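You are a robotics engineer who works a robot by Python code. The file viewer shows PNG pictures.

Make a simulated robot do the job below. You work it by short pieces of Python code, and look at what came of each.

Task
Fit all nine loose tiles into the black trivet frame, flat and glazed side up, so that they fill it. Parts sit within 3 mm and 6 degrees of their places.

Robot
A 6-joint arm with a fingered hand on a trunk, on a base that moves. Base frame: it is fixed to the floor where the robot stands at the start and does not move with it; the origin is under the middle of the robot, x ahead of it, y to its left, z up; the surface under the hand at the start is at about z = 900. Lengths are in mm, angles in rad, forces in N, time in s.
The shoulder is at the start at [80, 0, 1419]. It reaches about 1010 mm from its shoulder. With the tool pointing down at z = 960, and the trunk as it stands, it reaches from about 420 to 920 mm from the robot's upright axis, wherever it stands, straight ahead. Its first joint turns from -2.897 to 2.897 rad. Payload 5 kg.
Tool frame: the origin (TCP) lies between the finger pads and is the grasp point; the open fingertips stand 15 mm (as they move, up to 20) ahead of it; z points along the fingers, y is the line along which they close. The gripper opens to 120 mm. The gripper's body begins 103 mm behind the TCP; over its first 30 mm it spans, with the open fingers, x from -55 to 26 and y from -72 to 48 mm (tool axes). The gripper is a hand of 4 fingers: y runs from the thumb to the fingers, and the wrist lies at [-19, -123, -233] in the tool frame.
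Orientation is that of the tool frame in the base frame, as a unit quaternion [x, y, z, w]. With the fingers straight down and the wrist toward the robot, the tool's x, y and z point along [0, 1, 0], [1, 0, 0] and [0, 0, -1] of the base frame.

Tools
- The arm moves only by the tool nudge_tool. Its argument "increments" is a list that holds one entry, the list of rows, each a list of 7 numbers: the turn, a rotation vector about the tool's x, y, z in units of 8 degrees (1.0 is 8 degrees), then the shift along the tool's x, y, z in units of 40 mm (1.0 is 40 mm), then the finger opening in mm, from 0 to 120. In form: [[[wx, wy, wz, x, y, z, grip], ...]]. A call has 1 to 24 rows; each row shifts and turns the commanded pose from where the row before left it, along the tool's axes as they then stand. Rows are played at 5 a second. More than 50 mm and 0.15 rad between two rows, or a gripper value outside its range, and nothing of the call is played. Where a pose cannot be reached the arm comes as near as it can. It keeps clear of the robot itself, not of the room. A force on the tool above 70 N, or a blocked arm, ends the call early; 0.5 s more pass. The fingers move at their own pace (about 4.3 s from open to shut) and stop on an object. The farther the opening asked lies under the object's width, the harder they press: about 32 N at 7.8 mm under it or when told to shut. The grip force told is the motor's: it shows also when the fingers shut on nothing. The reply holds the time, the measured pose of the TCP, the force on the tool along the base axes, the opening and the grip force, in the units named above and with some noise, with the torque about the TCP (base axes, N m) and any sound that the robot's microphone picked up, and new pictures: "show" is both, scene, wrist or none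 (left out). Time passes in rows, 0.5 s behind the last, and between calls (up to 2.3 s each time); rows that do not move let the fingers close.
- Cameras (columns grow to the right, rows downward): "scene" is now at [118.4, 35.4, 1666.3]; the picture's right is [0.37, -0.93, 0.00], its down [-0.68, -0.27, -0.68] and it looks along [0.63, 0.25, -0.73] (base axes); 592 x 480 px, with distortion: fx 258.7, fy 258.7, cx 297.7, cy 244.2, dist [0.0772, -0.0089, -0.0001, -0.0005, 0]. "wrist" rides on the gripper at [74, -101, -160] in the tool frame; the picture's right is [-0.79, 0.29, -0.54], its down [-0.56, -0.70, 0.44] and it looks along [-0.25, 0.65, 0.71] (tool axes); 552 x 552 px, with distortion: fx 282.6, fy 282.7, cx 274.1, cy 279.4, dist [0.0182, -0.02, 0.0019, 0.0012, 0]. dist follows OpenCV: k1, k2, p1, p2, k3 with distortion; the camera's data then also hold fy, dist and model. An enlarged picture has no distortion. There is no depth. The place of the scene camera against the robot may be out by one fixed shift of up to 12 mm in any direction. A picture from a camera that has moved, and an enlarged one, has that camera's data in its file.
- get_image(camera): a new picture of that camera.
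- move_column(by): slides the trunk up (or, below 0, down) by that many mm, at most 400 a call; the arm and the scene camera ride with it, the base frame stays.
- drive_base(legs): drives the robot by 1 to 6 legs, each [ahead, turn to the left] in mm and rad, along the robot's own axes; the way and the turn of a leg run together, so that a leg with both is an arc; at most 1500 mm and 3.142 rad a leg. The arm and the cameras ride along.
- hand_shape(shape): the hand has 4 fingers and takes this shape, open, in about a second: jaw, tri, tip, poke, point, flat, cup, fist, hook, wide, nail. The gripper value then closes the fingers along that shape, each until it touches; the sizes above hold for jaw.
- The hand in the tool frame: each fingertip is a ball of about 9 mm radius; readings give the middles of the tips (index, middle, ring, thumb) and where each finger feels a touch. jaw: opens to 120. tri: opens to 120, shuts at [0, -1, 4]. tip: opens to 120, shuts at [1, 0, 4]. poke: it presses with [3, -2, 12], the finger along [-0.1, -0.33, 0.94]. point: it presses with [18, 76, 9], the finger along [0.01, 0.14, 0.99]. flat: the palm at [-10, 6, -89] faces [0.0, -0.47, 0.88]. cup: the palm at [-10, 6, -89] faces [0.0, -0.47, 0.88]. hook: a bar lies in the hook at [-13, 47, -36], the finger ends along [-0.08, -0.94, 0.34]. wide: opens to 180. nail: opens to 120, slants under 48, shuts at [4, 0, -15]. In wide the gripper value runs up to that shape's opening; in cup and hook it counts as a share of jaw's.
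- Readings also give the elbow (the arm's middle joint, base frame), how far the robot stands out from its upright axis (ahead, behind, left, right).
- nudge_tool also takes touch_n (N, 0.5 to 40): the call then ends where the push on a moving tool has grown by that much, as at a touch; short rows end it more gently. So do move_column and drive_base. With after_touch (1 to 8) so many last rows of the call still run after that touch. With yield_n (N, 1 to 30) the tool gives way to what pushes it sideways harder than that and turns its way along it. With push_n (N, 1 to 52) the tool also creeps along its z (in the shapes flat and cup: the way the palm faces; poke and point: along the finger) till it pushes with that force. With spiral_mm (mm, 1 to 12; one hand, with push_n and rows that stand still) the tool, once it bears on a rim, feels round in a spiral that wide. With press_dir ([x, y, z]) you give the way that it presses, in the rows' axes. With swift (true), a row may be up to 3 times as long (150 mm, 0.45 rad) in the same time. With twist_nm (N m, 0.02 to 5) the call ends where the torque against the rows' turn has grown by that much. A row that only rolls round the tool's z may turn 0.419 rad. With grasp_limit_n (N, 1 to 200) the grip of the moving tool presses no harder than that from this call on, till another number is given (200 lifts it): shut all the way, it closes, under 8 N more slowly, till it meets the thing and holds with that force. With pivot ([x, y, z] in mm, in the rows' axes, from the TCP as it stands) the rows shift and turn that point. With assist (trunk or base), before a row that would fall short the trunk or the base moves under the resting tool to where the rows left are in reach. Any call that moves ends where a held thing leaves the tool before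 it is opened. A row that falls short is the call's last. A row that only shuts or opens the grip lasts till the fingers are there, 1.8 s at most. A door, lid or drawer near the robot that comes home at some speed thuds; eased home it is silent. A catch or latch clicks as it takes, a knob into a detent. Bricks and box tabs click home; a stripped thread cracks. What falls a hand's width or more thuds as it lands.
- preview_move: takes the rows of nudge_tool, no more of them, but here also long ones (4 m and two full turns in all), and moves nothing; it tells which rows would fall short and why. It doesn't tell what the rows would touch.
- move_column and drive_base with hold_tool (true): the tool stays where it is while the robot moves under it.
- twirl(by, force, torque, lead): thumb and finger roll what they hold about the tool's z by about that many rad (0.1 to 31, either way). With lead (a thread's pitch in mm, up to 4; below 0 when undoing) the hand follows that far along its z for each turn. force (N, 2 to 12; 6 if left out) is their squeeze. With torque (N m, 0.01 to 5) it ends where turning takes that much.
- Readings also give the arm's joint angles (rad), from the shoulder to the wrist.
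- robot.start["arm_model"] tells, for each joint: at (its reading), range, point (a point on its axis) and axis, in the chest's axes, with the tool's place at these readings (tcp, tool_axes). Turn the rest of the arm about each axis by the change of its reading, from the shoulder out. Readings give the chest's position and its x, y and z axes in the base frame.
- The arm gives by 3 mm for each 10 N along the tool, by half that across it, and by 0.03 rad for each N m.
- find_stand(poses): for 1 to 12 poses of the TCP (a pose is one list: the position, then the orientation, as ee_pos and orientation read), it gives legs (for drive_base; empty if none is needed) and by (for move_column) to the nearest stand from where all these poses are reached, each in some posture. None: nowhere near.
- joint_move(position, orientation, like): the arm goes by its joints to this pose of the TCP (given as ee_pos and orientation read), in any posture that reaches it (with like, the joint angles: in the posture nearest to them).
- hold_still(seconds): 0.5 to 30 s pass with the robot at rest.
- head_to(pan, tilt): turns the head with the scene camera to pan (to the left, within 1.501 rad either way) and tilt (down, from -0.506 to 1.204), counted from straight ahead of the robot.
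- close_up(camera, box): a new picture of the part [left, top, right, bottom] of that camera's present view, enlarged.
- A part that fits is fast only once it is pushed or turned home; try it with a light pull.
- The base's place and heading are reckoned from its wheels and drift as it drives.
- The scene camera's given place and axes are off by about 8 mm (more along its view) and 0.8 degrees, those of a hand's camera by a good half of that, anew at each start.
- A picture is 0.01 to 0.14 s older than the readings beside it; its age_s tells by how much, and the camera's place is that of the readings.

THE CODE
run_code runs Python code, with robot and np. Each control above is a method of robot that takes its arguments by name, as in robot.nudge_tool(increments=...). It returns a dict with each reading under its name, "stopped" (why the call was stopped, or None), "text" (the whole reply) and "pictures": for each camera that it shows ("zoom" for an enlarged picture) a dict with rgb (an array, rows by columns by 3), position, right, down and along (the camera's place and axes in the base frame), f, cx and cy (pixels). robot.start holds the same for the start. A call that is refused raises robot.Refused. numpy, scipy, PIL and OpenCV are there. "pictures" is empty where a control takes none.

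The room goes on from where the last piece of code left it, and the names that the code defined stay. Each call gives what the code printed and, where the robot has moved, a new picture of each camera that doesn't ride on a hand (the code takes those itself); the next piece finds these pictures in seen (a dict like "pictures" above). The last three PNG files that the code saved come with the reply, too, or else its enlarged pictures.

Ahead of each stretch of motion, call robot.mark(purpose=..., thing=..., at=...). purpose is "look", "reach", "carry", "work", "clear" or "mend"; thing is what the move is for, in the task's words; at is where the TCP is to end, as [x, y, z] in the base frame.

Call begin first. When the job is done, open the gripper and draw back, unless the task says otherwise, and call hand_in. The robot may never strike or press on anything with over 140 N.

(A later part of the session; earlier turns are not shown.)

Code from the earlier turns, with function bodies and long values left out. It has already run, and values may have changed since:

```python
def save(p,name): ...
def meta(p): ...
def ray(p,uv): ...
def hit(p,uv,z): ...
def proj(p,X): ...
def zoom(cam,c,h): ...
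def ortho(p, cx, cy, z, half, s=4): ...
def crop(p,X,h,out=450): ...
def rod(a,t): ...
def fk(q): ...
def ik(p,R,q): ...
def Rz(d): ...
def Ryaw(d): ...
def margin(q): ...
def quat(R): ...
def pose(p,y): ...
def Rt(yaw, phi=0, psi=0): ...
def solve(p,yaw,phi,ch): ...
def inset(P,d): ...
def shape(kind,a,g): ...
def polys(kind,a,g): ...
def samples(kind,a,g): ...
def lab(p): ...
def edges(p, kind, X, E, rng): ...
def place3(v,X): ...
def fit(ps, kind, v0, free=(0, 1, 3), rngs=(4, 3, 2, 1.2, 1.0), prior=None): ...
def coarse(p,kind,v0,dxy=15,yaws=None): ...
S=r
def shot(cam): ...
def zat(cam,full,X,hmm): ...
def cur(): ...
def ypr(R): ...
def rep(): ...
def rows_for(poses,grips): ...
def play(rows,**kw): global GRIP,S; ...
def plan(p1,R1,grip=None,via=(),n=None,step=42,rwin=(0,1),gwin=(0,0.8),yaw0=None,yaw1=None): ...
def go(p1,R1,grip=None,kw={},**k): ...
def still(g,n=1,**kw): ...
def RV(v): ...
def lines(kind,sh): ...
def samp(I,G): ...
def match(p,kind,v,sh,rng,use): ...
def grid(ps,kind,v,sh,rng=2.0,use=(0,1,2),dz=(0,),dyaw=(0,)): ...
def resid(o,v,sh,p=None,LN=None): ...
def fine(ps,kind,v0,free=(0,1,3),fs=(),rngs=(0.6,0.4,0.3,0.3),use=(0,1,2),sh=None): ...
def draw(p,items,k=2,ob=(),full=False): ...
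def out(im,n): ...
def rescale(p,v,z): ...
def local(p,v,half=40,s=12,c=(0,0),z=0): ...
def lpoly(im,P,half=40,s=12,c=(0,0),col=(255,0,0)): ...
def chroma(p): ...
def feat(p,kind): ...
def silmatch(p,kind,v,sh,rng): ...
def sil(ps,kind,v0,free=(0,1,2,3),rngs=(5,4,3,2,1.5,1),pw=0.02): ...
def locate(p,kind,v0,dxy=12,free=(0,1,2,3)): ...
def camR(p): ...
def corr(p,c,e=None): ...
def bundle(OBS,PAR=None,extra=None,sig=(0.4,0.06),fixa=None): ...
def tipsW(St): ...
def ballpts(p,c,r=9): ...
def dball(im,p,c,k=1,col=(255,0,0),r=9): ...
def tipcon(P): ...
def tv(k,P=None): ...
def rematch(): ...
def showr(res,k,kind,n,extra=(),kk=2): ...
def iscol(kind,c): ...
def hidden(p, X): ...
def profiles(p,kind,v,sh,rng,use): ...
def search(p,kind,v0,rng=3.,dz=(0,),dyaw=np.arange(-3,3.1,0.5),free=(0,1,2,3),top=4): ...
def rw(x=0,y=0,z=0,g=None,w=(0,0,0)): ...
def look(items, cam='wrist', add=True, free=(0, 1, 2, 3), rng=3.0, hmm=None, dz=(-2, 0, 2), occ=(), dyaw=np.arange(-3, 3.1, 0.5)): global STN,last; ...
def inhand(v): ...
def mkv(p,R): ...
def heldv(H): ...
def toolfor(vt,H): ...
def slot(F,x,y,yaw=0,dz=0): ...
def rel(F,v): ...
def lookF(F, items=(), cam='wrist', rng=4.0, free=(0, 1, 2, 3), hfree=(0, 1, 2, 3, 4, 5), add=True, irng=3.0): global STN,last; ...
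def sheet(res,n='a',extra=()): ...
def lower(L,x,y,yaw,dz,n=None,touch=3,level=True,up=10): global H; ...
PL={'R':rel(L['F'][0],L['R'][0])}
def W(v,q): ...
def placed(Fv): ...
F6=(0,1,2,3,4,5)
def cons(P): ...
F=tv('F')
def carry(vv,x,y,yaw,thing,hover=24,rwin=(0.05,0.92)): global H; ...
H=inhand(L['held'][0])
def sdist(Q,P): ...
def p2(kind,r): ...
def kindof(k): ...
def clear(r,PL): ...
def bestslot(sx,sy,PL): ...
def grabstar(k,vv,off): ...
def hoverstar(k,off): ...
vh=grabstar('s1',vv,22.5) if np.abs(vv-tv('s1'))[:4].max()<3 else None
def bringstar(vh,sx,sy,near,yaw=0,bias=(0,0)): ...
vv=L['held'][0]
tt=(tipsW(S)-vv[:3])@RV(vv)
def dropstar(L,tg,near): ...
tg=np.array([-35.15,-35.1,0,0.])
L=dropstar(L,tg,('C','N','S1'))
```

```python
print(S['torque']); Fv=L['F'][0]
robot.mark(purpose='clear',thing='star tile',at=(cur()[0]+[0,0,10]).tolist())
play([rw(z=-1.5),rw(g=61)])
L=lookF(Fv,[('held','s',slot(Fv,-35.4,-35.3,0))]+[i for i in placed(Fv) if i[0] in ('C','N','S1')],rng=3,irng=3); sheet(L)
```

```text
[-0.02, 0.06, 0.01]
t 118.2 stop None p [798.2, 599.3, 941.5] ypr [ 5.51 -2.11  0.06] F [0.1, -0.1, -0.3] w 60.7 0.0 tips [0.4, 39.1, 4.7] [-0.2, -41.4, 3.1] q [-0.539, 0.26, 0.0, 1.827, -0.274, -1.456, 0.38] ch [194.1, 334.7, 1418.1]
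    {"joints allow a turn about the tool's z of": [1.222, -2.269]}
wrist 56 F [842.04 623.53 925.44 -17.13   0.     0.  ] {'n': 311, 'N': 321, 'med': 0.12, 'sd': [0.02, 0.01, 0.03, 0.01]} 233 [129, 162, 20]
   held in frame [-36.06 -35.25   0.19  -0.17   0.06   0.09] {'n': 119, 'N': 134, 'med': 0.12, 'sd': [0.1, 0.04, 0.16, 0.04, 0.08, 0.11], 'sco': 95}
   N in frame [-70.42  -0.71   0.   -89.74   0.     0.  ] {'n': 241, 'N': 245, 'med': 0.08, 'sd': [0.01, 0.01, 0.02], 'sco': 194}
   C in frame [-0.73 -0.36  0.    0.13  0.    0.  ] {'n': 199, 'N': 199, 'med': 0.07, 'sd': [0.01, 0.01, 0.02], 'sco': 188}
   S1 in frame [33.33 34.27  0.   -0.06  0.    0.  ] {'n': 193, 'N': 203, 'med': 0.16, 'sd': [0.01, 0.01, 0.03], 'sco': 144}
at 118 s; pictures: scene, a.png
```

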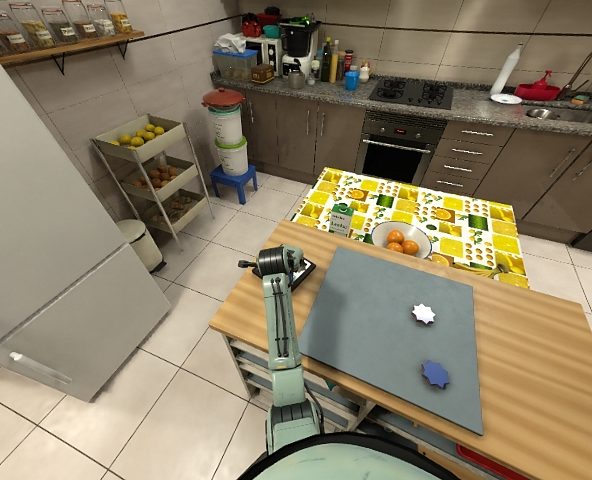

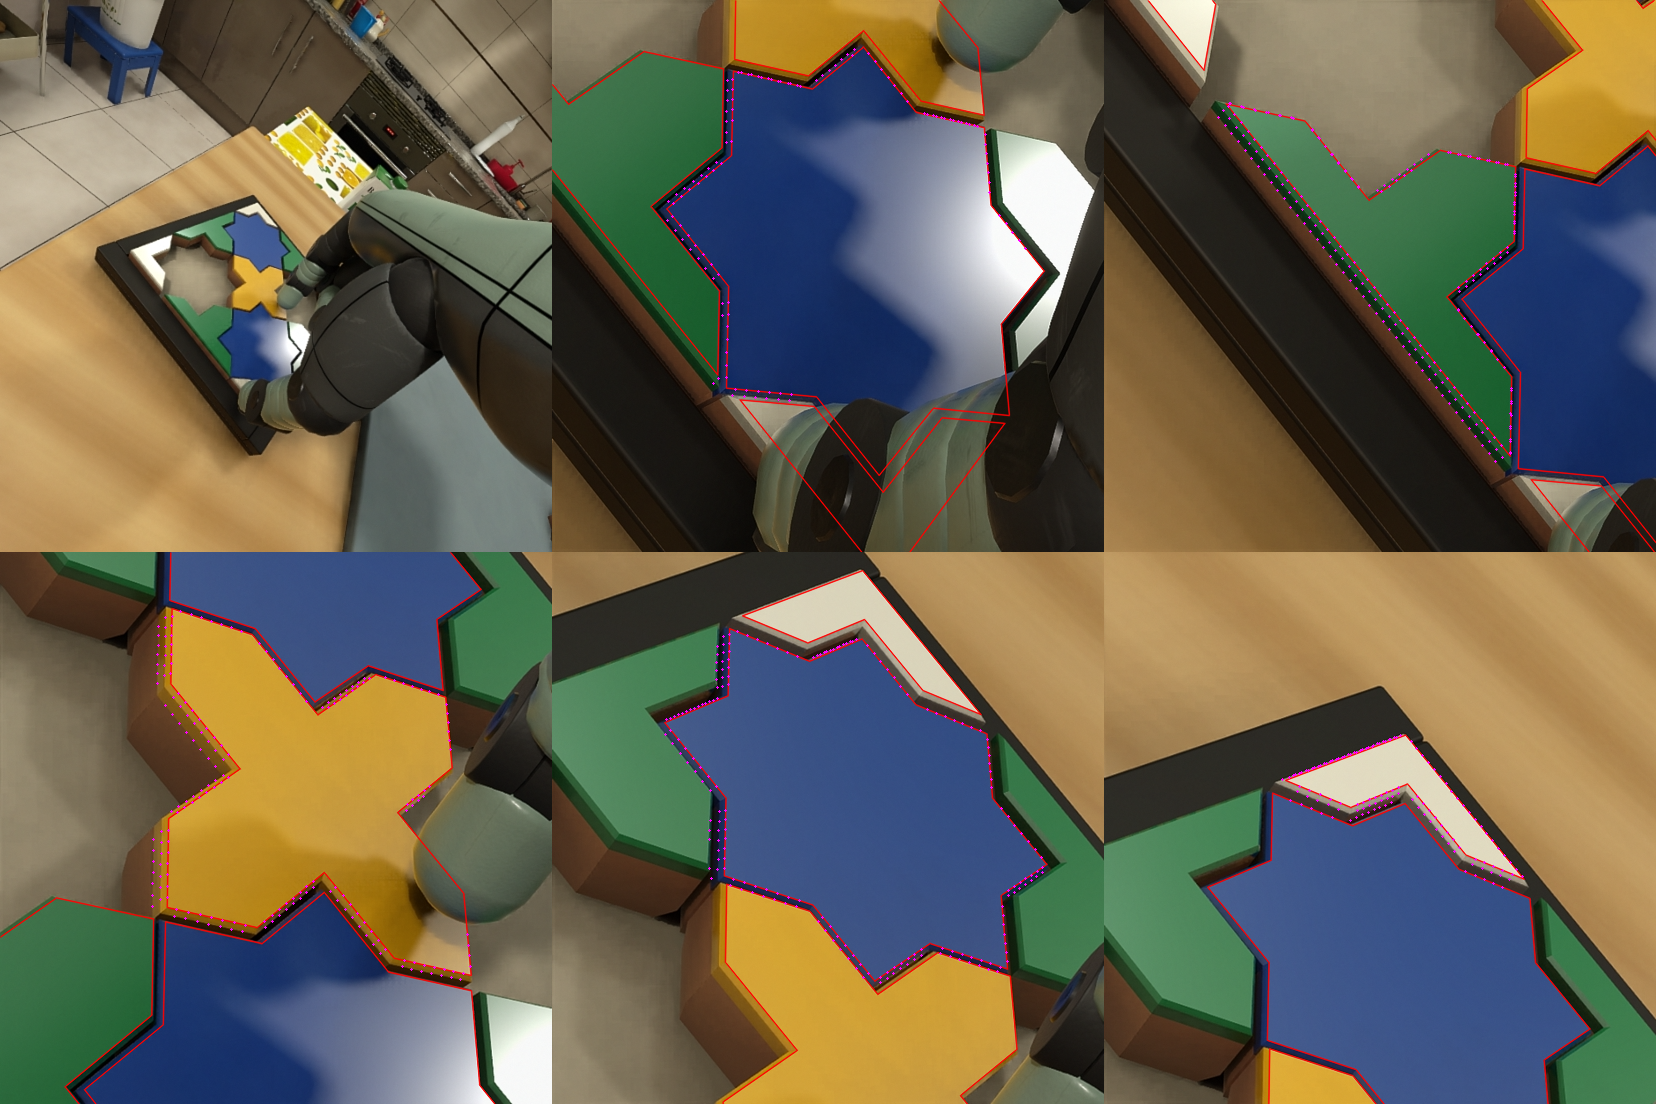

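```python
Fv=L['F'][0]; PL['S2']=rel(Fv,L['held'][0])
for k in ('C','N','S1'): PL[k]=rel(Fv,L[k][0])
def grabstar(k,vv,off):
    R=Rt(vv[3]+off-0.5,0,-1.2); o=np.array([0,0.4,-2.1]); gp=vv[:3]+R@(o+[0,-0.3,-0.5])
    go(gp,R,67,via=[gp+[0,0,16]],n=4,kw=dict(touch_n=3))
    L=look([(k,'s',vv)],rng=3,add=False); vv=L[k][0]
    d=(vv[:3]-cur()[0])@cur()[1]+o; print(d)
    if S['stopped'] or np.abs(d).max()>2.8: showr(L,k,'s','a'); return None
    play([rw(*d,60),rw(g=0),rw(g=0)],grasp_limit_n=12)
    L=look([('held','s',vv)],free=F6,dyaw=np.arange(-4,4.1,.5),rng=4); showr(L,'held','s','a',kk=1)
    vv=L['held'][0]; print('tips in tile frame',(tipsW(S)-vv[:3])@RV(vv)); return vv
vv,Ls=hoverstar('s4',22.5)
vh=grabstar('s4',vv,22.5) if np.abs(vv-tv('s4'))[:4].max()<3 else None
```

```text
t 121.7 stop None p [666.7, 116.3, 955.6] ypr [ 4.78 -1.22  0.19] F [-0.8, 0.1, -0.9] w 65.9 0.1 tips [0.5, 41.6, 5.0] [0.2, -43.2, 3.9] q [0.747, 0.07, 0.0, 2.136, 0.483, -1.705, -0.644] ch [194.0, 334.8, 1418.1]
    {"joints allow a turn about the tool's z of": [1.745, -0.698]}
wrist 57 s4 [666.38 117.01 928.16 -17.42   0.     0.  ] {'n': 153, 'N': 160, 'med': 0.09, 'sd': [0.04, 0.02, 0.08, 0.03], 'sco': 132}
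tile in tool [ 0.64 -0.84 27.43]
scene 58 F [842.67 623.46 924.38 -17.19   0.     0.  ] {'n': 474, 'N': 592, 'med': 0.33, 'sd': [0.2, 0.11, 0.28, 0.03]} 280 [474]
   R in frame [ -0.76 -70.89   0.    -0.25   0.     0.  ] {'n': 113, 'N': 159, 'med': 0.2, 'sd': [0.1, 0.06, 0.24], 'sco': 74}
   Fa in frame [70.79 -0.25  0.   90.03  0.    0.  ] {'n': 161, 'N': 186, 'med': 0.28, 'sd': [0.05, 0.09, 0.15], 'sco': 110}
   N in frame [-70.31  -0.99   0.   -89.68   0.     0.  ] {'n': 196, 'N': 208, 'med': 0.46, 'sd': [0.05, 0.07, 0.12], 'sco': 112}
   Le in frame [ -0.54  70.44   0.   179.15   0.     0.  ] {'n': 213, 'N': 224, 'med': 0.25, 'sd': [0.09, 0.05, 0.13], 'sco': 137}
   C in frame [-0.89 -0.5   0.    0.24  0.    0.  ] {'n': 203, 'N': 242, 'med': 0.25, 'sd': [0.05, 0.05, 0.12], 'sco': 141}
   S1 in frame [33.2  34.19  0.   -0.03  0.    0.  ] {'n': 178, 'N': 197, 'med': 0.23, 'sd': [0.06, 0.06, 0.13], 'sco': 131}
   S2 in frame [-36.06 -35.37   0.    -0.07   0.     0.  ] {'n': 208, 'N': 218, 'med': 0.27, 'sd': [0.05, 0.05, 0.11], 'sco': 146}
t 123.1 stop None p [665.5, 117.3, 931.6] ypr [ 4.78 -1.22  0.19] F [0.8, -0.6, -0.8] w 65.9 0.0 tips [0.5, 41.6, 5.0] [0.2, -43.2, 3.9] q [0.747, 0.04, 0.0, 2.094, 0.48, -1.641, -0.679] ch [194.0, 334.6, 1418.1]
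    {"joints allow a turn about the tool's z of": [1.92, -0.698]}
wrist 59 s4 [665.19 117.22 927.91 -17.42   0.     0.  ] {'n': 145, 'N': 145, 'med': 0.11, 'sd': [0.05, 0.02, 0.08, 0.03], 'sco': 127}
[-0.07  0.    1.58]
t 125.0 stop None p [664.4, 118.0, 929.5] ypr [ 4.78 -1.22  0.19] F [0.3, -0.5, 0.5] w 48.5 12.4 tips [0.2, 33.8, 5.0] [-0.3, -35.4, 3.0] q [0.747, 0.038, 0.0, 2.091, 0.48, -1.635, -0.682] ch [194.1, 334.5, 1418.1]
    {'mean force': [-0.09, -0.22, 0.03], 'touch': [[-1.8, 27.6, 5.6], None, None, [-0.5, -26.8, 3.8]], "joints allow a turn about the tool's z of": [1.92, -0.698]}
wrist 60 held [665.15 117.32 928.96 -17.18   0.04   0.13] {'n': 126, 'N': 126, 'med': 0.07, 'sd': [0.13, 0.05, 0.18, 0.04, 0.1, 0.1], 'sco': 114}
tips in tile frame [[ 30.45  13.31  -3.66]
 [-33.56 -13.05  -3.3 ]]
at 125 s; pictures: scene, b.png, a.png
```

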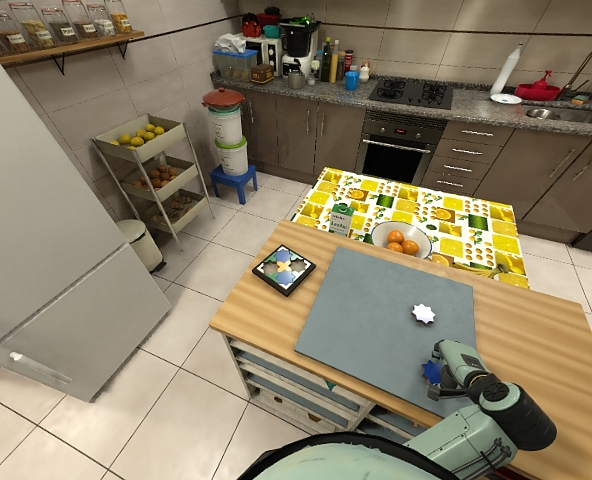

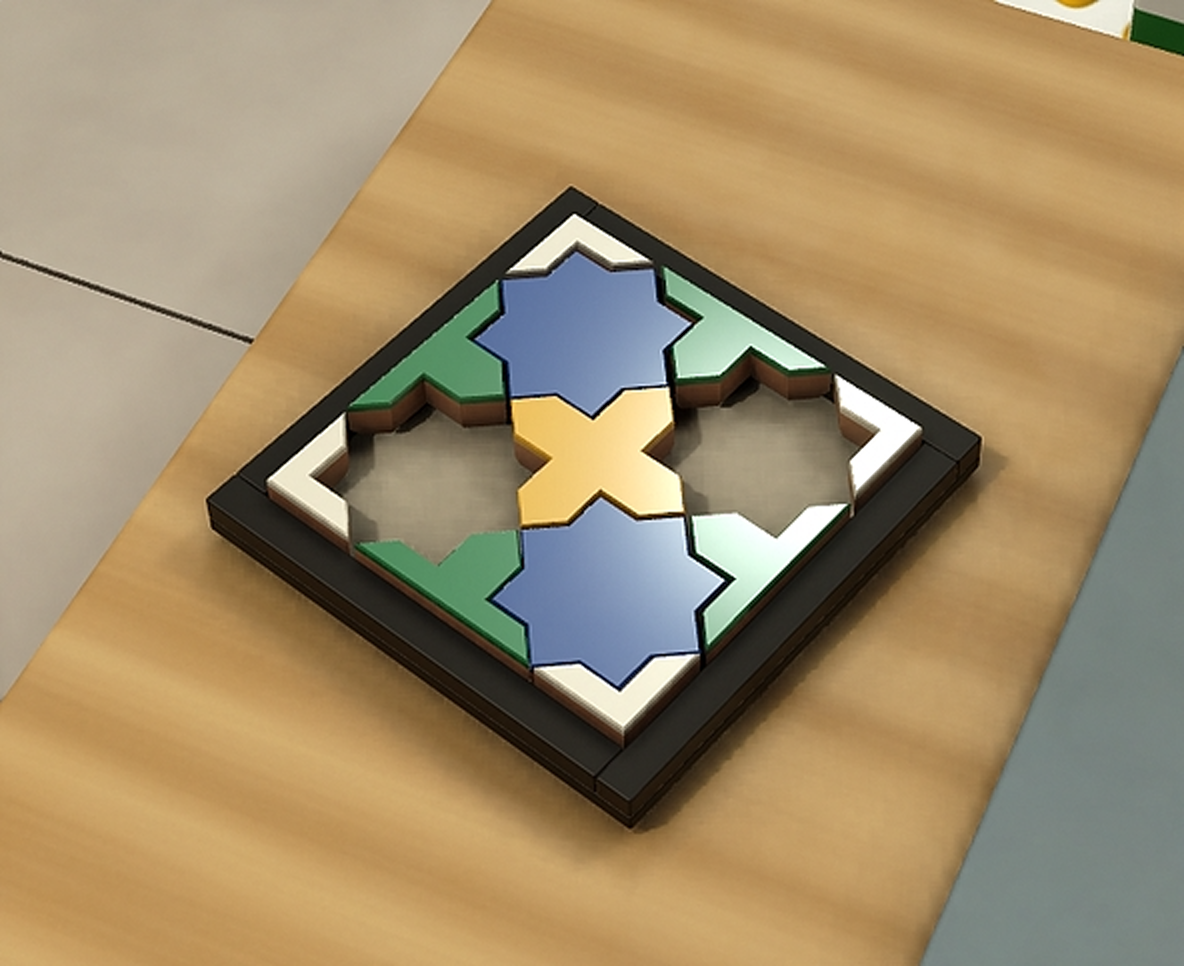

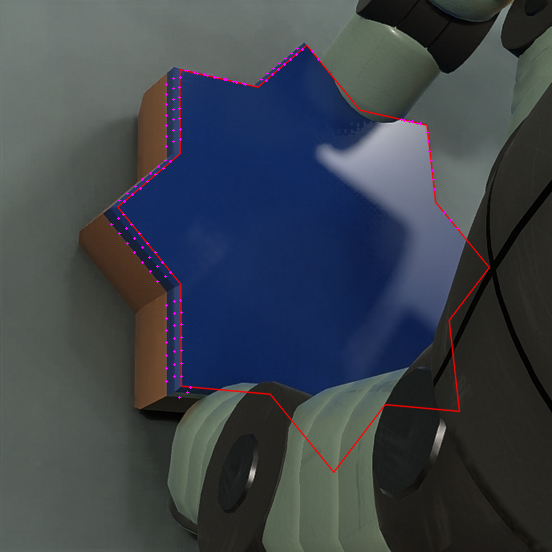

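```python
def bringstar(vh,sx,sy,near,yaw=0,bias=(0,0)):
    tg,_=bestslot(sx,sy,PL)
    play(carry(vh,tg[0]+1,tg[1],tg[3]+yaw,'star tile',hover=24))
    L=lookF(F,[('held','s',heldv(H))]+[i for i in placed(F) if i[0] in near],rng=6,irng=3); Fv=L['F'][0]
    vv=L['held'][0]; tt=(tipsW(S)-vv[:3])@RV(vv); print('tips in tile frame',tt); r_=rel(Fv,vv)
    tg,cl=bestslot(sx,sy,PL); tg[3]+=yaw; tg[:2]+=bias; print(tg,cl)
    if S['stopped'] or np.abs(r_[:2]-tg[:2]).max()>4 or abs(r_[2]-24)>3.5 or np.abs(r_[4:]).max()>2.5 or np.abs(Fv-F)[:3].max()>3: sheet(L); return L,tg
    lower(L,tg[0],tg[1],tg[3],max(15,12.7-tt[:,2].min()),n=4,up=-1)
    L=lookF(Fv,[('held','s',heldv(H))]+[i for i in placed(Fv) if i[0] in near],rng=3,irng=3); sheet(L); return L,tg
L,tg=bringstar(vh,-1,1,('Le','N'),bias=(0.2,0.1))
```

```text
[818.01 667.21 925.64] [ 4.63 -1.35  0.14]
19 every row is in reach
fingertips at the last pose, as now bent (base frame): [[855.0, 670.0, 942.0], [816.0, 655.0, 1010.0], [815.0, 633.0, 1019.0], [787.0, 663.0, 942.0]]
t 129.2 stop None p [822.5, 666.3, 947.5] ypr [ 4.62 -1.05 -0.12] F [-0.6, -0.2, -0.6] w 48.5 12.4 tips [0.2, 32.4, 5.0] [1.5, -35.0, 3.2] q [-0.628, 0.407, 0.0, 1.628, -0.326, -1.45, 0.48] ch [194.0, 334.6, 1418.1]
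    {'touch': [[-0.9, 27.2, 3.8], None, None, [-0.2, -28.3, 2.6]], "joints allow a turn about the tool's z of": [1.745, -2.443]}
wrist 61 F [840.42 622.55 925.09 -17.18   0.     0.  ] {'n': 319, 'N': 349, 'med': 0.15, 'sd': [0.01, 0.01, 0.02, 0.01]} 265 [55, 130, 134]
   held in frame [-31.67  35.92  20.9   -2.12  -0.81   0.59] {'n': 62, 'N': 124, 'med': 0.07, 'sd': [0.39, 0.17, 0.53, 0.08, 0.29, 0.21], 'sco': 53}
   N in frame [-70.37  -0.82   0.   -89.72   0.     0.  ] {'n': 158, 'N': 179, 'med': 0.06, 'sd': [0.01, 0.03, 0.02], 'sco': 141}
   Le in frame [ -0.63  70.41   0.   179.31   0.     0.  ] {'n': 107, 'N': 109, 'med': 0.09, 'sd': [0.03, 0.01, 0.03], 'sco': 100}
tips in tile frame [[ 31.24  14.03  -2.39]
 [-30.92 -12.11  -2.81]]
[-35.3   34.84   0.    -0.22] 0.53
aim [818.69 666.38 942.14] [ 6.51 -1.9   0.4 ]
t 130.3 stop None p [818.4, 665.3, 940.6] ypr [ 6.16 -2.04  0.13] F [0.0, 0.6, 0.9] w 48.4 12.1 tips [0.7, 31.6, 5.2] [1.5, -35.0, 3.2] q [-0.628, 0.382, 0.0, 1.642, -0.318, -1.417, 0.466] ch [194.2, 334.7, 1418.1]
    {'touch': [[-0.6, 27.1, 4.0], None, None, [-0.7, -28.4, 4.0]], "joints allow a turn about the tool's z of": [1.92, -2.443]}
wrist 62 F [842.04 624.01 924.27 -17.16   0.     0.  ] {'n': 320, 'N': 351, 'med': 0.14, 'sd': [0.01, 0.01, 0.02, 0.01]} 253 [52, 134, 134]
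   held in frame [-36.1   33.35  14.7   -0.01  -0.    -1.1 ] {'n': 104, 'N': 124, 'med': 0.06, 'sd': [0.14, 0.05, 0.19, 0.05, 0.11, 0.12], 'sco': 92}
   N in frame [-70.38  -0.82   0.   -89.72   0.     0.  ] {'n': 114, 'N': 144, 'med': 0.09, 'sd': [0.02, 0.05, 0.03], 'sco': 100}
   Le in frame [ -0.52  70.33   0.   179.34   0.     0.  ] {'n': 124, 'N': 125, 'med': 0.17, 'sd': [0.04, 0.02, 0.03], 'sco': 106}
at 130 s; pictures: scene, a.png
```

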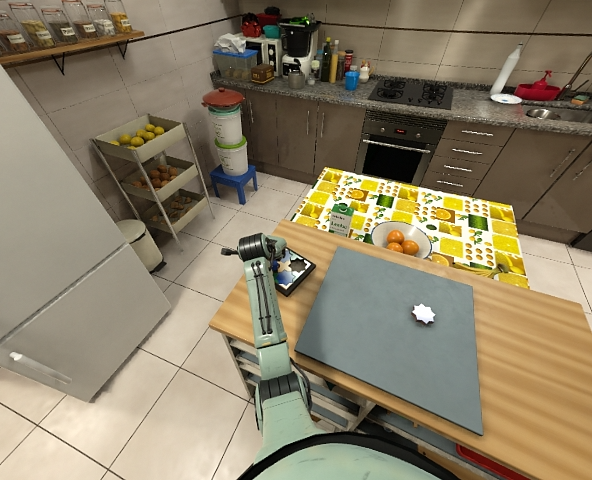

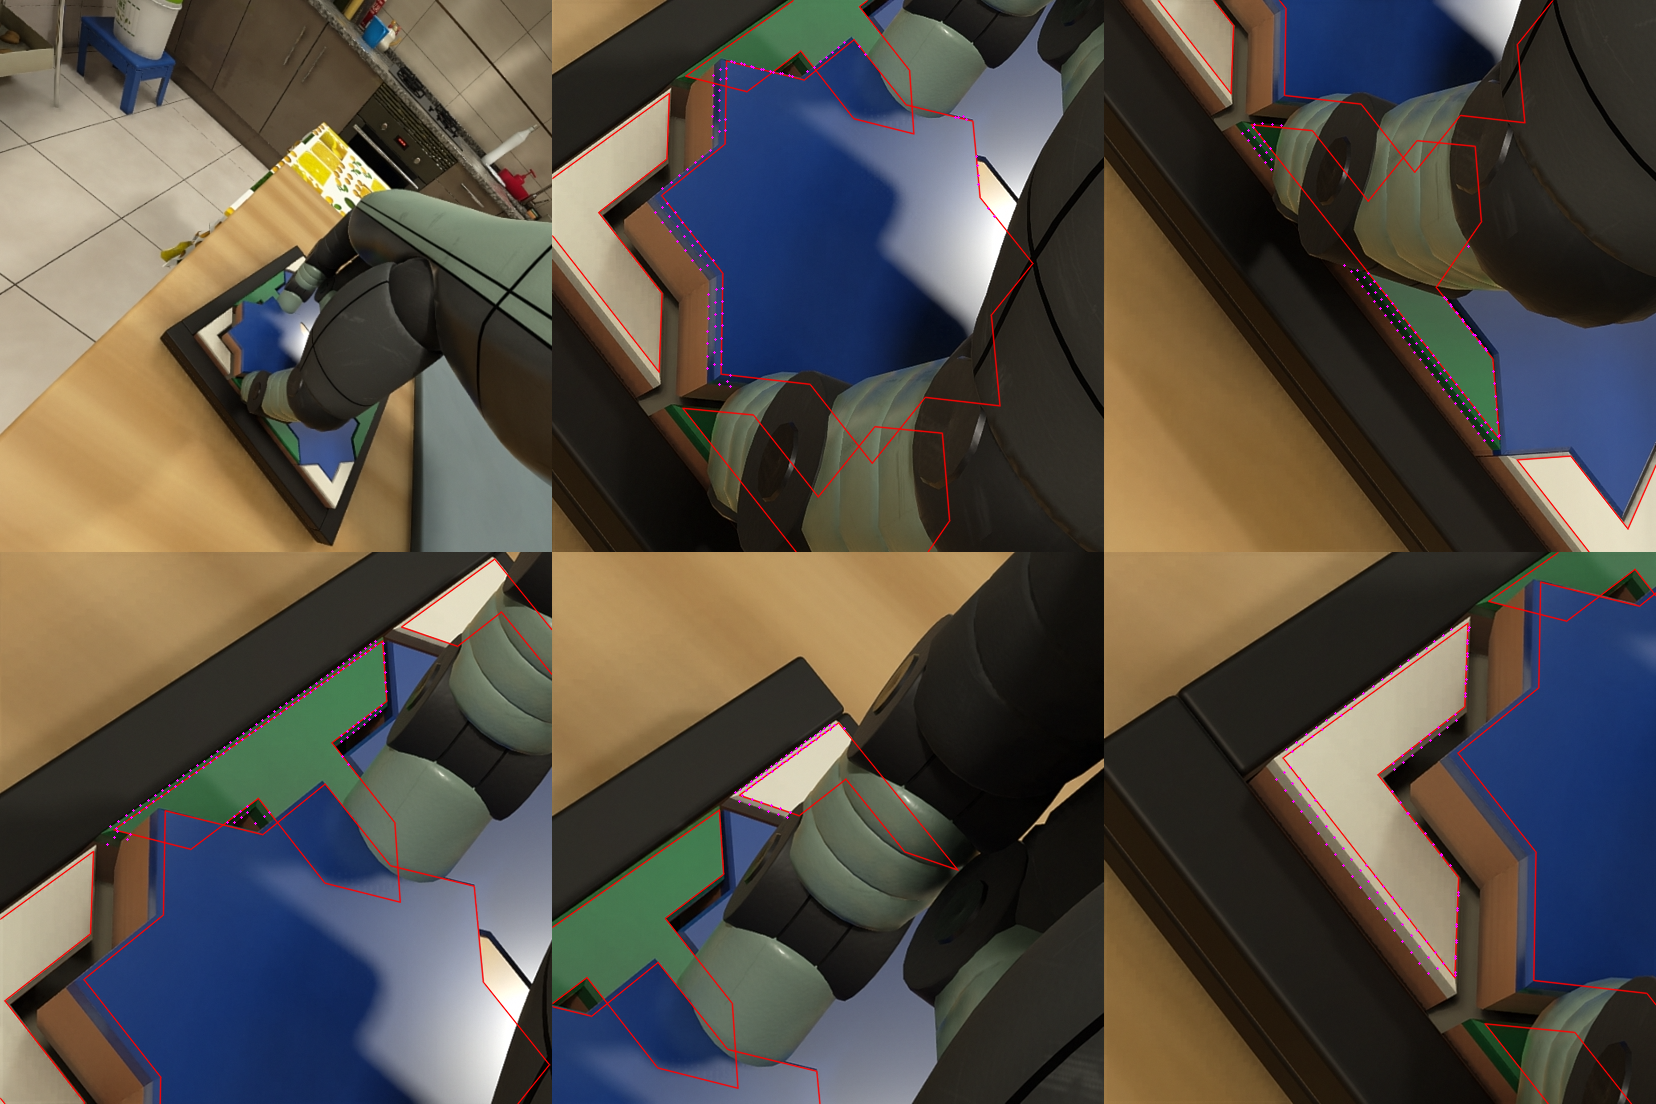

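```python
def dropstar(L,tg,near):
    Fv=L['F'][0]; vv=L['held'][0]; dz=11.2-((tipsW(S)-vv[:3])@RV(vv))[:,2].min(); print('dz',dz)
    lower(L,tg[0],tg[1],tg[3],min(dz,14.2),n=3,level=np.abs(vv[4:]).max()>0.7)
    L=lookF(Fv,[('held','s',heldv(H))],rng=3,irng=3); r_=rel(L['F'][0],L['held'][0]); Fv=L['F'][0]
    if not S['stopped'] and np.linalg.norm(r_[:2]-tg[:2])<0.75 and abs(r_[3]-tg[3])<1.0 and len(L['held'][2][0]['li'])>85:
        robot.mark(purpose='clear',thing='star tile',at=(cur()[0]+[0,0,10]).tolist())
        play([rw(g=61)])
        L=lookF(Fv,[('held','s',slot(Fv,tg[0],tg[1],tg[3]))]+[i for i in placed(Fv) if i[0] in near],rng=3,irng=3)
    sheet(L); return L
L=dropstar(L,tg,('Le','N'))
```

```text
dz 14.216420464722715
aim [819.63 666.47 940.08] [ 5.94 -1.02  0.57]
t 131.2 stop None p [820.4, 666.6, 940.4] ypr [ 6.16 -1.18  0.75] F [0.6, -0.3, 0.8] w 47.8 12.3 tips [0.7, 31.6, 5.2] [-1.1, -35.1, 3.8] q [-0.621, 0.391, 0.0, 1.632, -0.298, -1.424, 0.466] ch [194.0, 334.8, 1418.1]
    {'touch': [[-2.6, 26.9, 4.5], None, None, [-1.8, -28.6, 3.6]], "joints allow a turn about the tool's z of": [1.745, -2.443]}
wrist 63 F [841.79 622.88 926.26 -17.13   0.     0.  ] {'n': 299, 'N': 327, 'med': 0.15, 'sd': [0.01, 0.01, 0.02, 0.01]} 244 [45, 120, 134]
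   held in frame [-35.6   34.6   13.62   1.69  -0.18  -0.69] {'n': 108, 'N': 127, 'med': 0.1, 'sd': [0.15, 0.06, 0.21, 0.06, 0.11, 0.14], 'sco': 91}
at 131 s; pictures: scene, a.png
```

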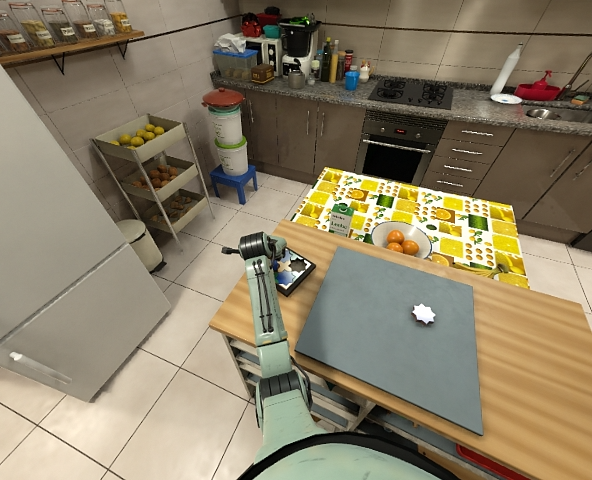

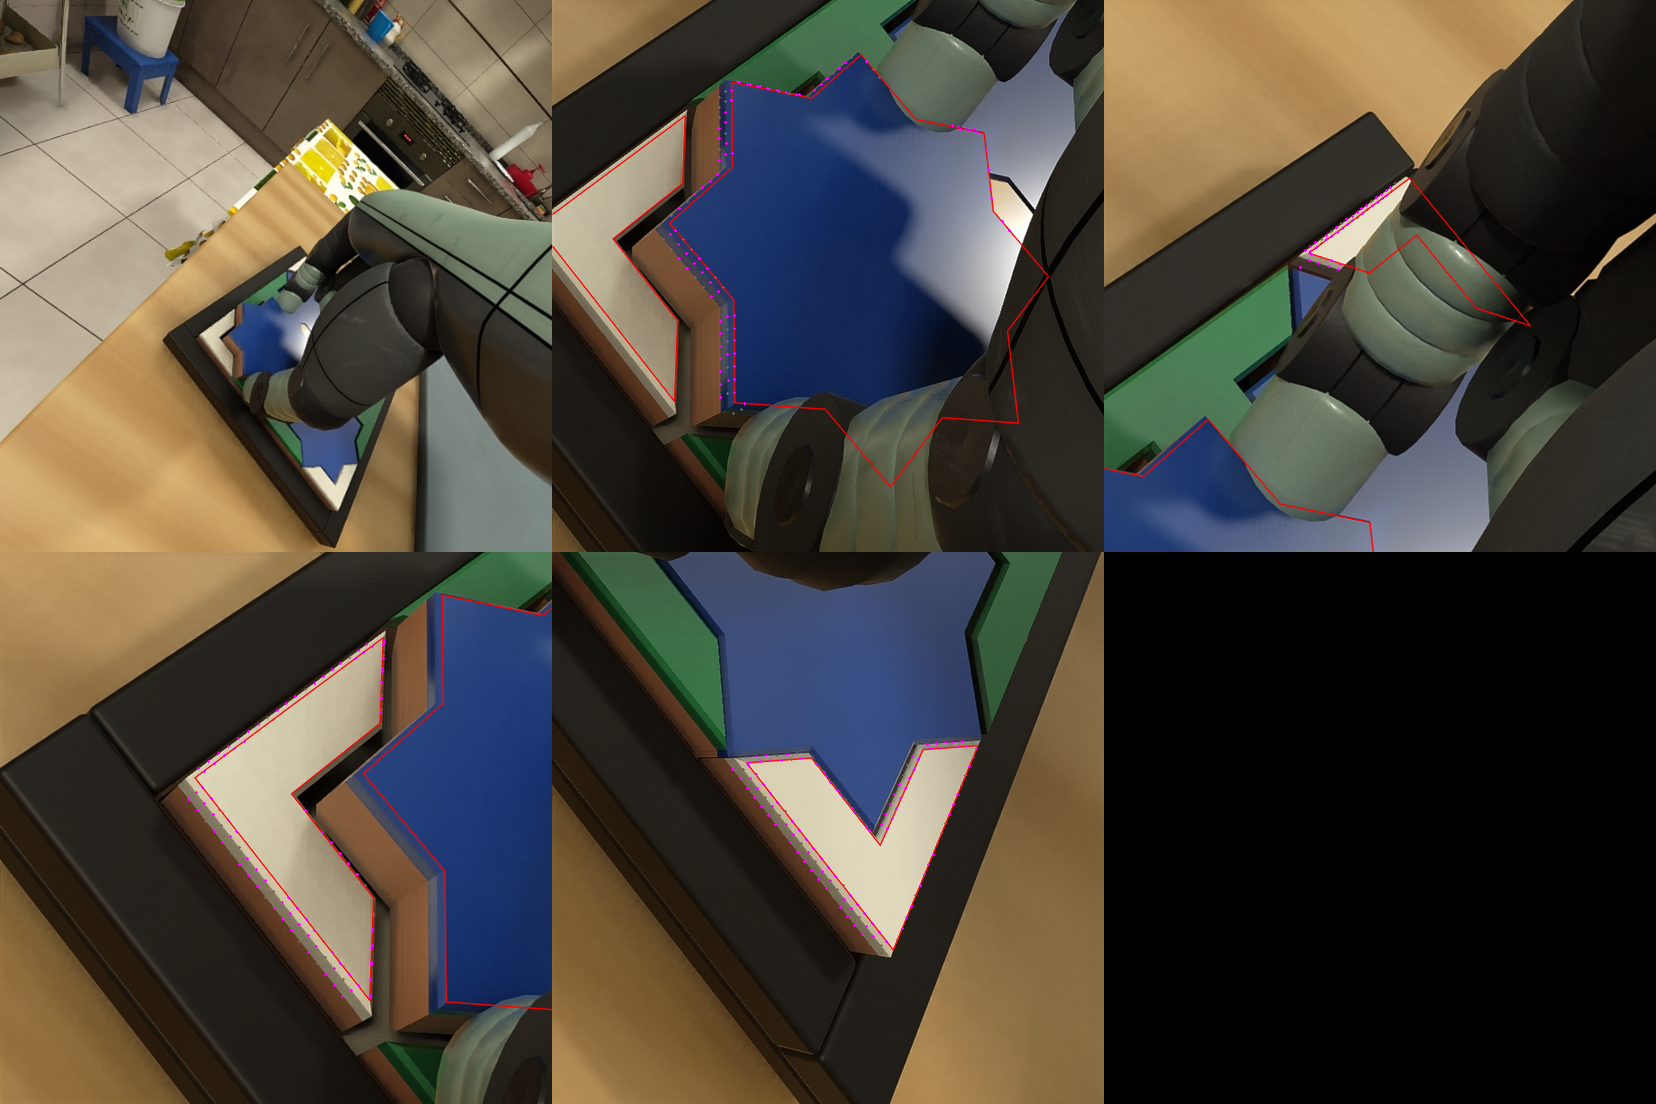

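```python
L=dropstar(L,tg,('Le','N'))
```

```text
dz 15.544405920692146
aim [820.77 666.65 940.98] [ 4.25 -1.19  0.77]
t 132.1 stop None p [820.8, 666.3, 940.4] ypr [ 4.13 -1.09  0.85] F [0.3, 0.3, 0.8] w 47.8 12.2 tips [0.7, 31.6, 5.2] [0.0, -35.5, 3.7] q [-0.628, 0.396, 0.0, 1.625, -0.319, -1.435, 0.501] ch [194.1, 334.8, 1418.1]
    {'touch': [[-2.7, 26.0, 4.0], None, None, [-1.3, -29.6, 4.1]], "joints allow a turn about the tool's z of": [1.745, -2.443]}
wrist 64 F [842.47 623.83 924.9  -17.23   0.     0.  ] {'n': 325, 'N': 366, 'med': 0.21, 'sd': [0.01, 0.01, 0.02, 0.01]} 243 [59, 132, 134]
   held in frame [-34.98  34.5   13.62  -0.8    0.08  -0.81] {'n': 105, 'N': 127, 'med': 0.1, 'sd': [0.12, 0.05, 0.18, 0.05, 0.12, 0.13], 'sco': 90}
t 133.7 stop None p [820.8, 666.3, 940.3] ypr [ 4.3  -1.16  0.77] F [0.6, -0.2, 0.0] w 61.1 0.1 tips [0.4, 39.5, 4.7] [0.1, -40.5, 3.8] q [-0.628, 0.394, 0.0, 1.627, -0.321, -1.433, 0.501] ch [194.1, 334.8, 1418.1]
    {'mean force': [0.17, -0.13, -0.08], "joints allow a turn about the tool's z of": [1.745, -2.443]}
wrist 65 F [842.48 623.8  924.84 -17.23   0.     0.  ] {'n': 337, 'N': 344, 'med': 0.26, 'sd': [0.01, 0.01, 0.02, 0.01]} 232 [51, 151, 135]
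   held in frame [-35.05  35.45   0.63  -0.27  -0.1    0.18] {'n': 120, 'N': 135, 'med': 0.14, 'sd': [0.11, 0.05, 0.18, 0.05, 0.09, 0.12], 'sco': 96}
   N in frame [-70.35  -0.73   0.   -89.65   0.     0.  ] {'n': 86, 'N': 115, 'med': 0.08, 'sd': [0.02, 0.05, 0.04], 'sco': 75}
   Le in frame [ -0.44  70.46   0.   179.72   0.     0.  ] {'n': 163, 'N': 163, 'med': 0.14, 'sd': [0.02, 0.01, 0.02], 'sco': 142}
at 134 s; pictures: scene, a.png
```

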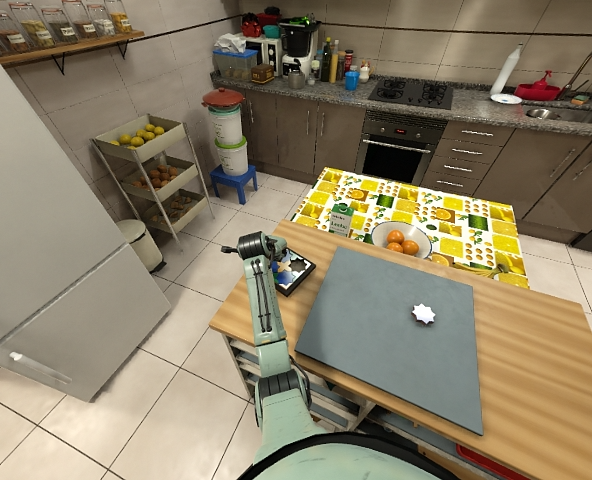

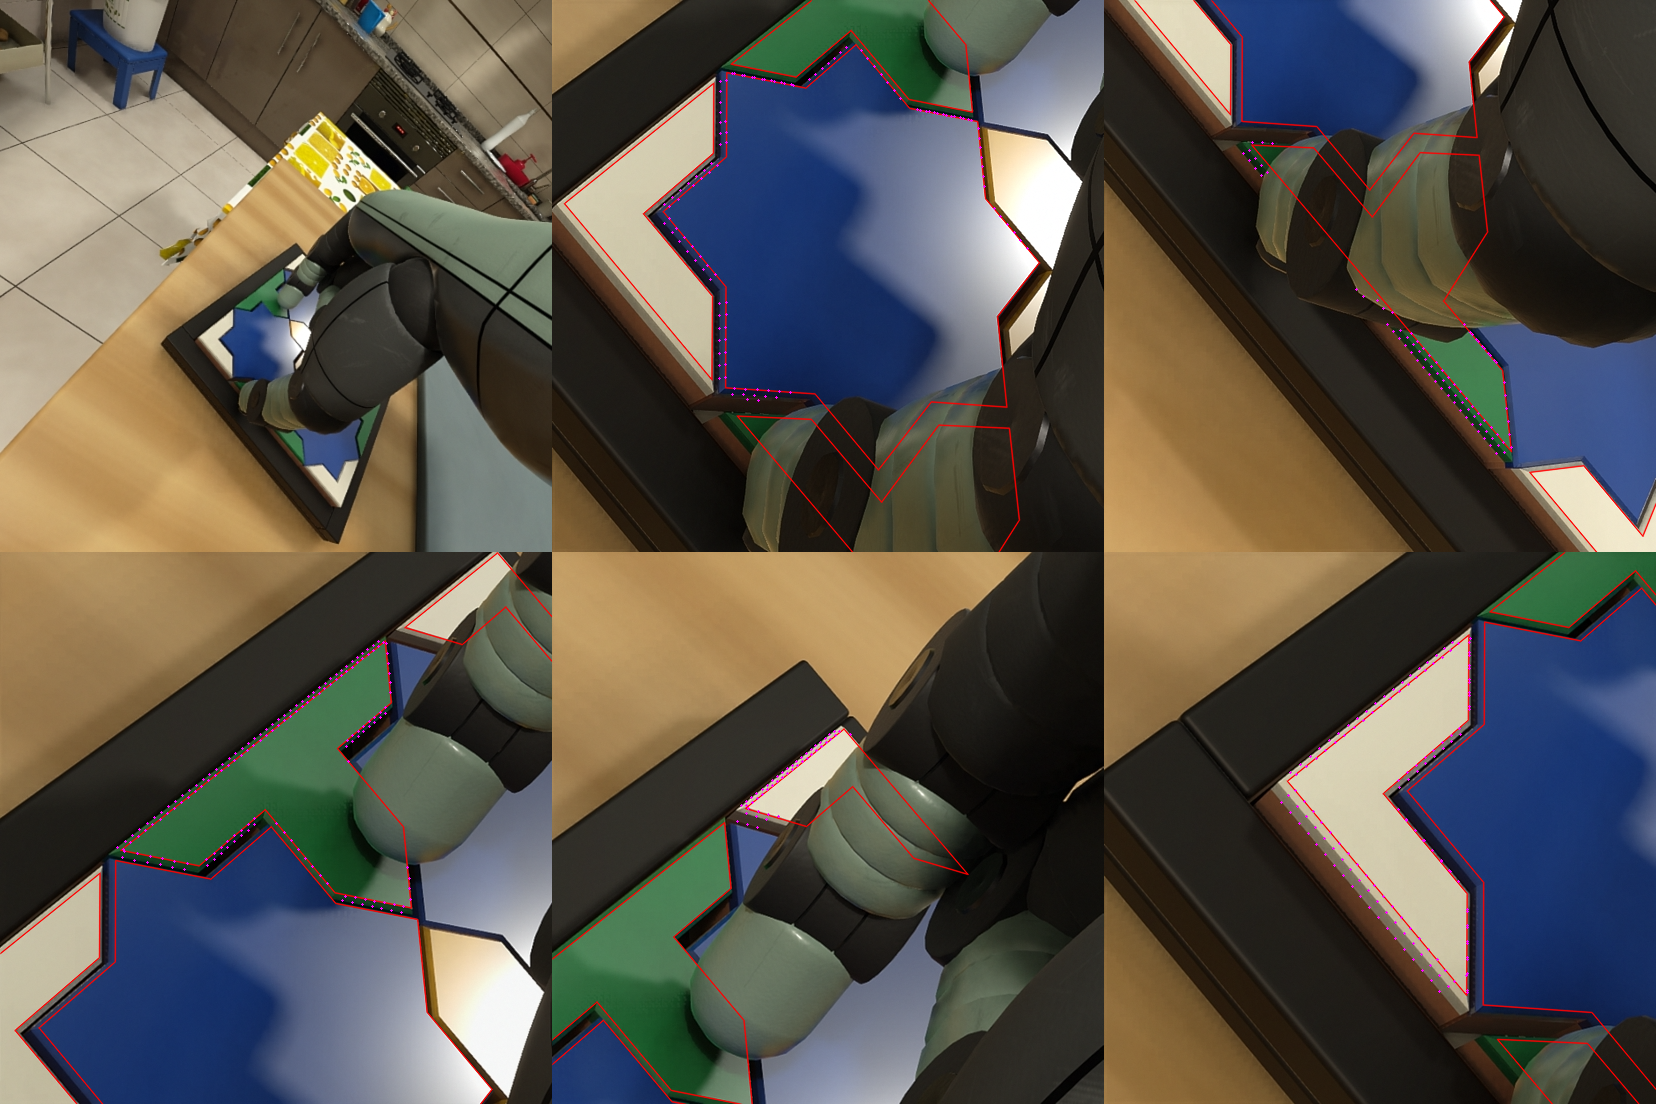

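```python
Fv=L['F'][0]; PL['S3']=rel(Fv,L['held'][0])
for k in ('Le','N'): PL[k]=rel(Fv,L[k][0])
vv,Ls=hoverstar('s2',-22.5)
for k in ('R','Fa','C'): PL[k]=rel(Ls['F'][0],Ls[k][0])
vh=grabstar('s2',vv,-22.5) if np.abs(vv-tv('s2'))[:4].max()<3 else None
```

```text
t 137.3 stop None p [831.3, 153.4, 956.0] ypr [-8.03 -0.72  0.13] F [0.1, 0.1, -1.2] w 65.8 0.2 tips [-0.4, 42.1, 4.9] [0.4, -43.0, 3.9] q [0.4, 0.3, 0.0, 1.826, 0.162, -1.487, -0.223] ch [194.2, 334.8, 1418.1]
    {"joints allow a turn about the tool's z of": [1.745, -1.571]}
wrist 66 s2 [832.87 152.11 928.56  15.01   0.     0.  ] {'n': 152, 'N': 160, 'med': 0.09, 'sd': [0.04, 0.03, 0.07, 0.03], 'sco': 133}
tile in tool [-1.12  1.39 27.45]
scene 67 F [843.15 623.75 923.91 -17.2    0.     0.  ] {'n': 446, 'N': 560, 'med': 0.37, 'sd': [0.21, 0.11, 0.29, 0.03]} 265 [446]
   R in frame [ -0.74 -71.03   0.    -0.02   0.     0.  ] {'n': 99, 'N': 159, 'med': 0.17, 'sd': [0.11, 0.06, 0.23], 'sco': 76}
   Fa in frame [70.81 -0.25  0.   89.96  0.    0.  ] {'n': 162, 'N': 185, 'med': 0.29, 'sd': [0.05, 0.09, 0.15], 'sco': 109}
   N in frame [-70.22  -0.84   0.   -89.69   0.     0.  ] {'n': 181, 'N': 188, 'med': 0.33, 'sd': [0.05, 0.08, 0.13], 'sco': 107}
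   Le in frame [ -0.84  70.47   0.   179.65   0.     0.  ] {'n': 186, 'N': 192, 'med': 0.23, 'sd': [0.09, 0.05, 0.13], 'sco': 130}
   C in frame [-0.74 -0.5   0.   -0.14  0.    0.  ] {'n': 187, 'N': 213, 'med': 0.36, 'sd': [0.08, 0.06, 0.16], 'sco': 114}
   S1 in frame [33.26 34.17  0.   -0.02  0.    0.  ] {'n': 175, 'N': 197, 'med': 0.22, 'sd': [0.06, 0.06, 0.13], 'sco': 129}
   S2 in frame [-36.06 -35.45   0.    -0.11   0.     0.  ] {'n': 214, 'N': 218, 'med': 0.25, 'sd': [0.04, 0.05, 0.11], 'sco': 146}
   S3 in frame [-34.54  34.97   0.     0.54   0.     0.  ] {'n': 175, 'N': 237, 'med': 0.42, 'sd': [0.07, 0.08, 0.18], 'sco': 101}
t 138.8 stop None p [833.8, 152.3, 930.2] ypr [-8.03 -1.39 -0.15] F [0.1, 0.2, 0.1] w 65.9 0.1 tips [-0.4, 42.1, 4.9] [0.4, -43.0, 3.9] q [0.4, 0.272, 0.0, 1.784, 0.164, -1.405, -0.237] ch [194.2, 334.5, 1418.1]
    {"joints allow a turn about the tool's z of": [1.92, -1.745]}
wrist 68 s2 [834.06 152.07 928.66  14.96   0.     0.  ] {'n': 139, 'N': 144, 'med': 0.12, 'sd': [0.04, 0.03, 0.08, 0.03], 'sco': 120}
[-0.19  0.65 -0.55]
t 140.5 stop None p [833.5, 152.3, 930.3] ypr [-8.03 -1.39 -0.15] F [0.3, 0.0, -0.4] w 48.6 11.9 tips [0.2, 33.3, 3.9] [0.0, -35.1, 2.2] q [0.4, 0.272, 0.0, 1.784, 0.164, -1.405, -0.237] ch [194.1, 334.6, 1418.1]
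    {'mean force': [-0.33, 0.18, 0.23], 'touch': [[-2.7, 26.1, 5.3], None, None, [-2.2, -28.1, 4.0]], "joints allow a turn about the tool's z of": [1.92, -1.745]}
wrist 69 held [833.84 151.75 928.78  15.04  -0.02   0.1 ] {'n': 118, 'N': 124, 'med': 0.06, 'sd': [0.12, 0.08, 0.18, 0.04, 0.09, 0.11], 'sco': 106}
tips in tile frame [[ 30.61 -12.29  -1.52]
 [-32.42  14.34  -1.6 ]]
at 141 s; pictures: scene, b.png, a.png
```

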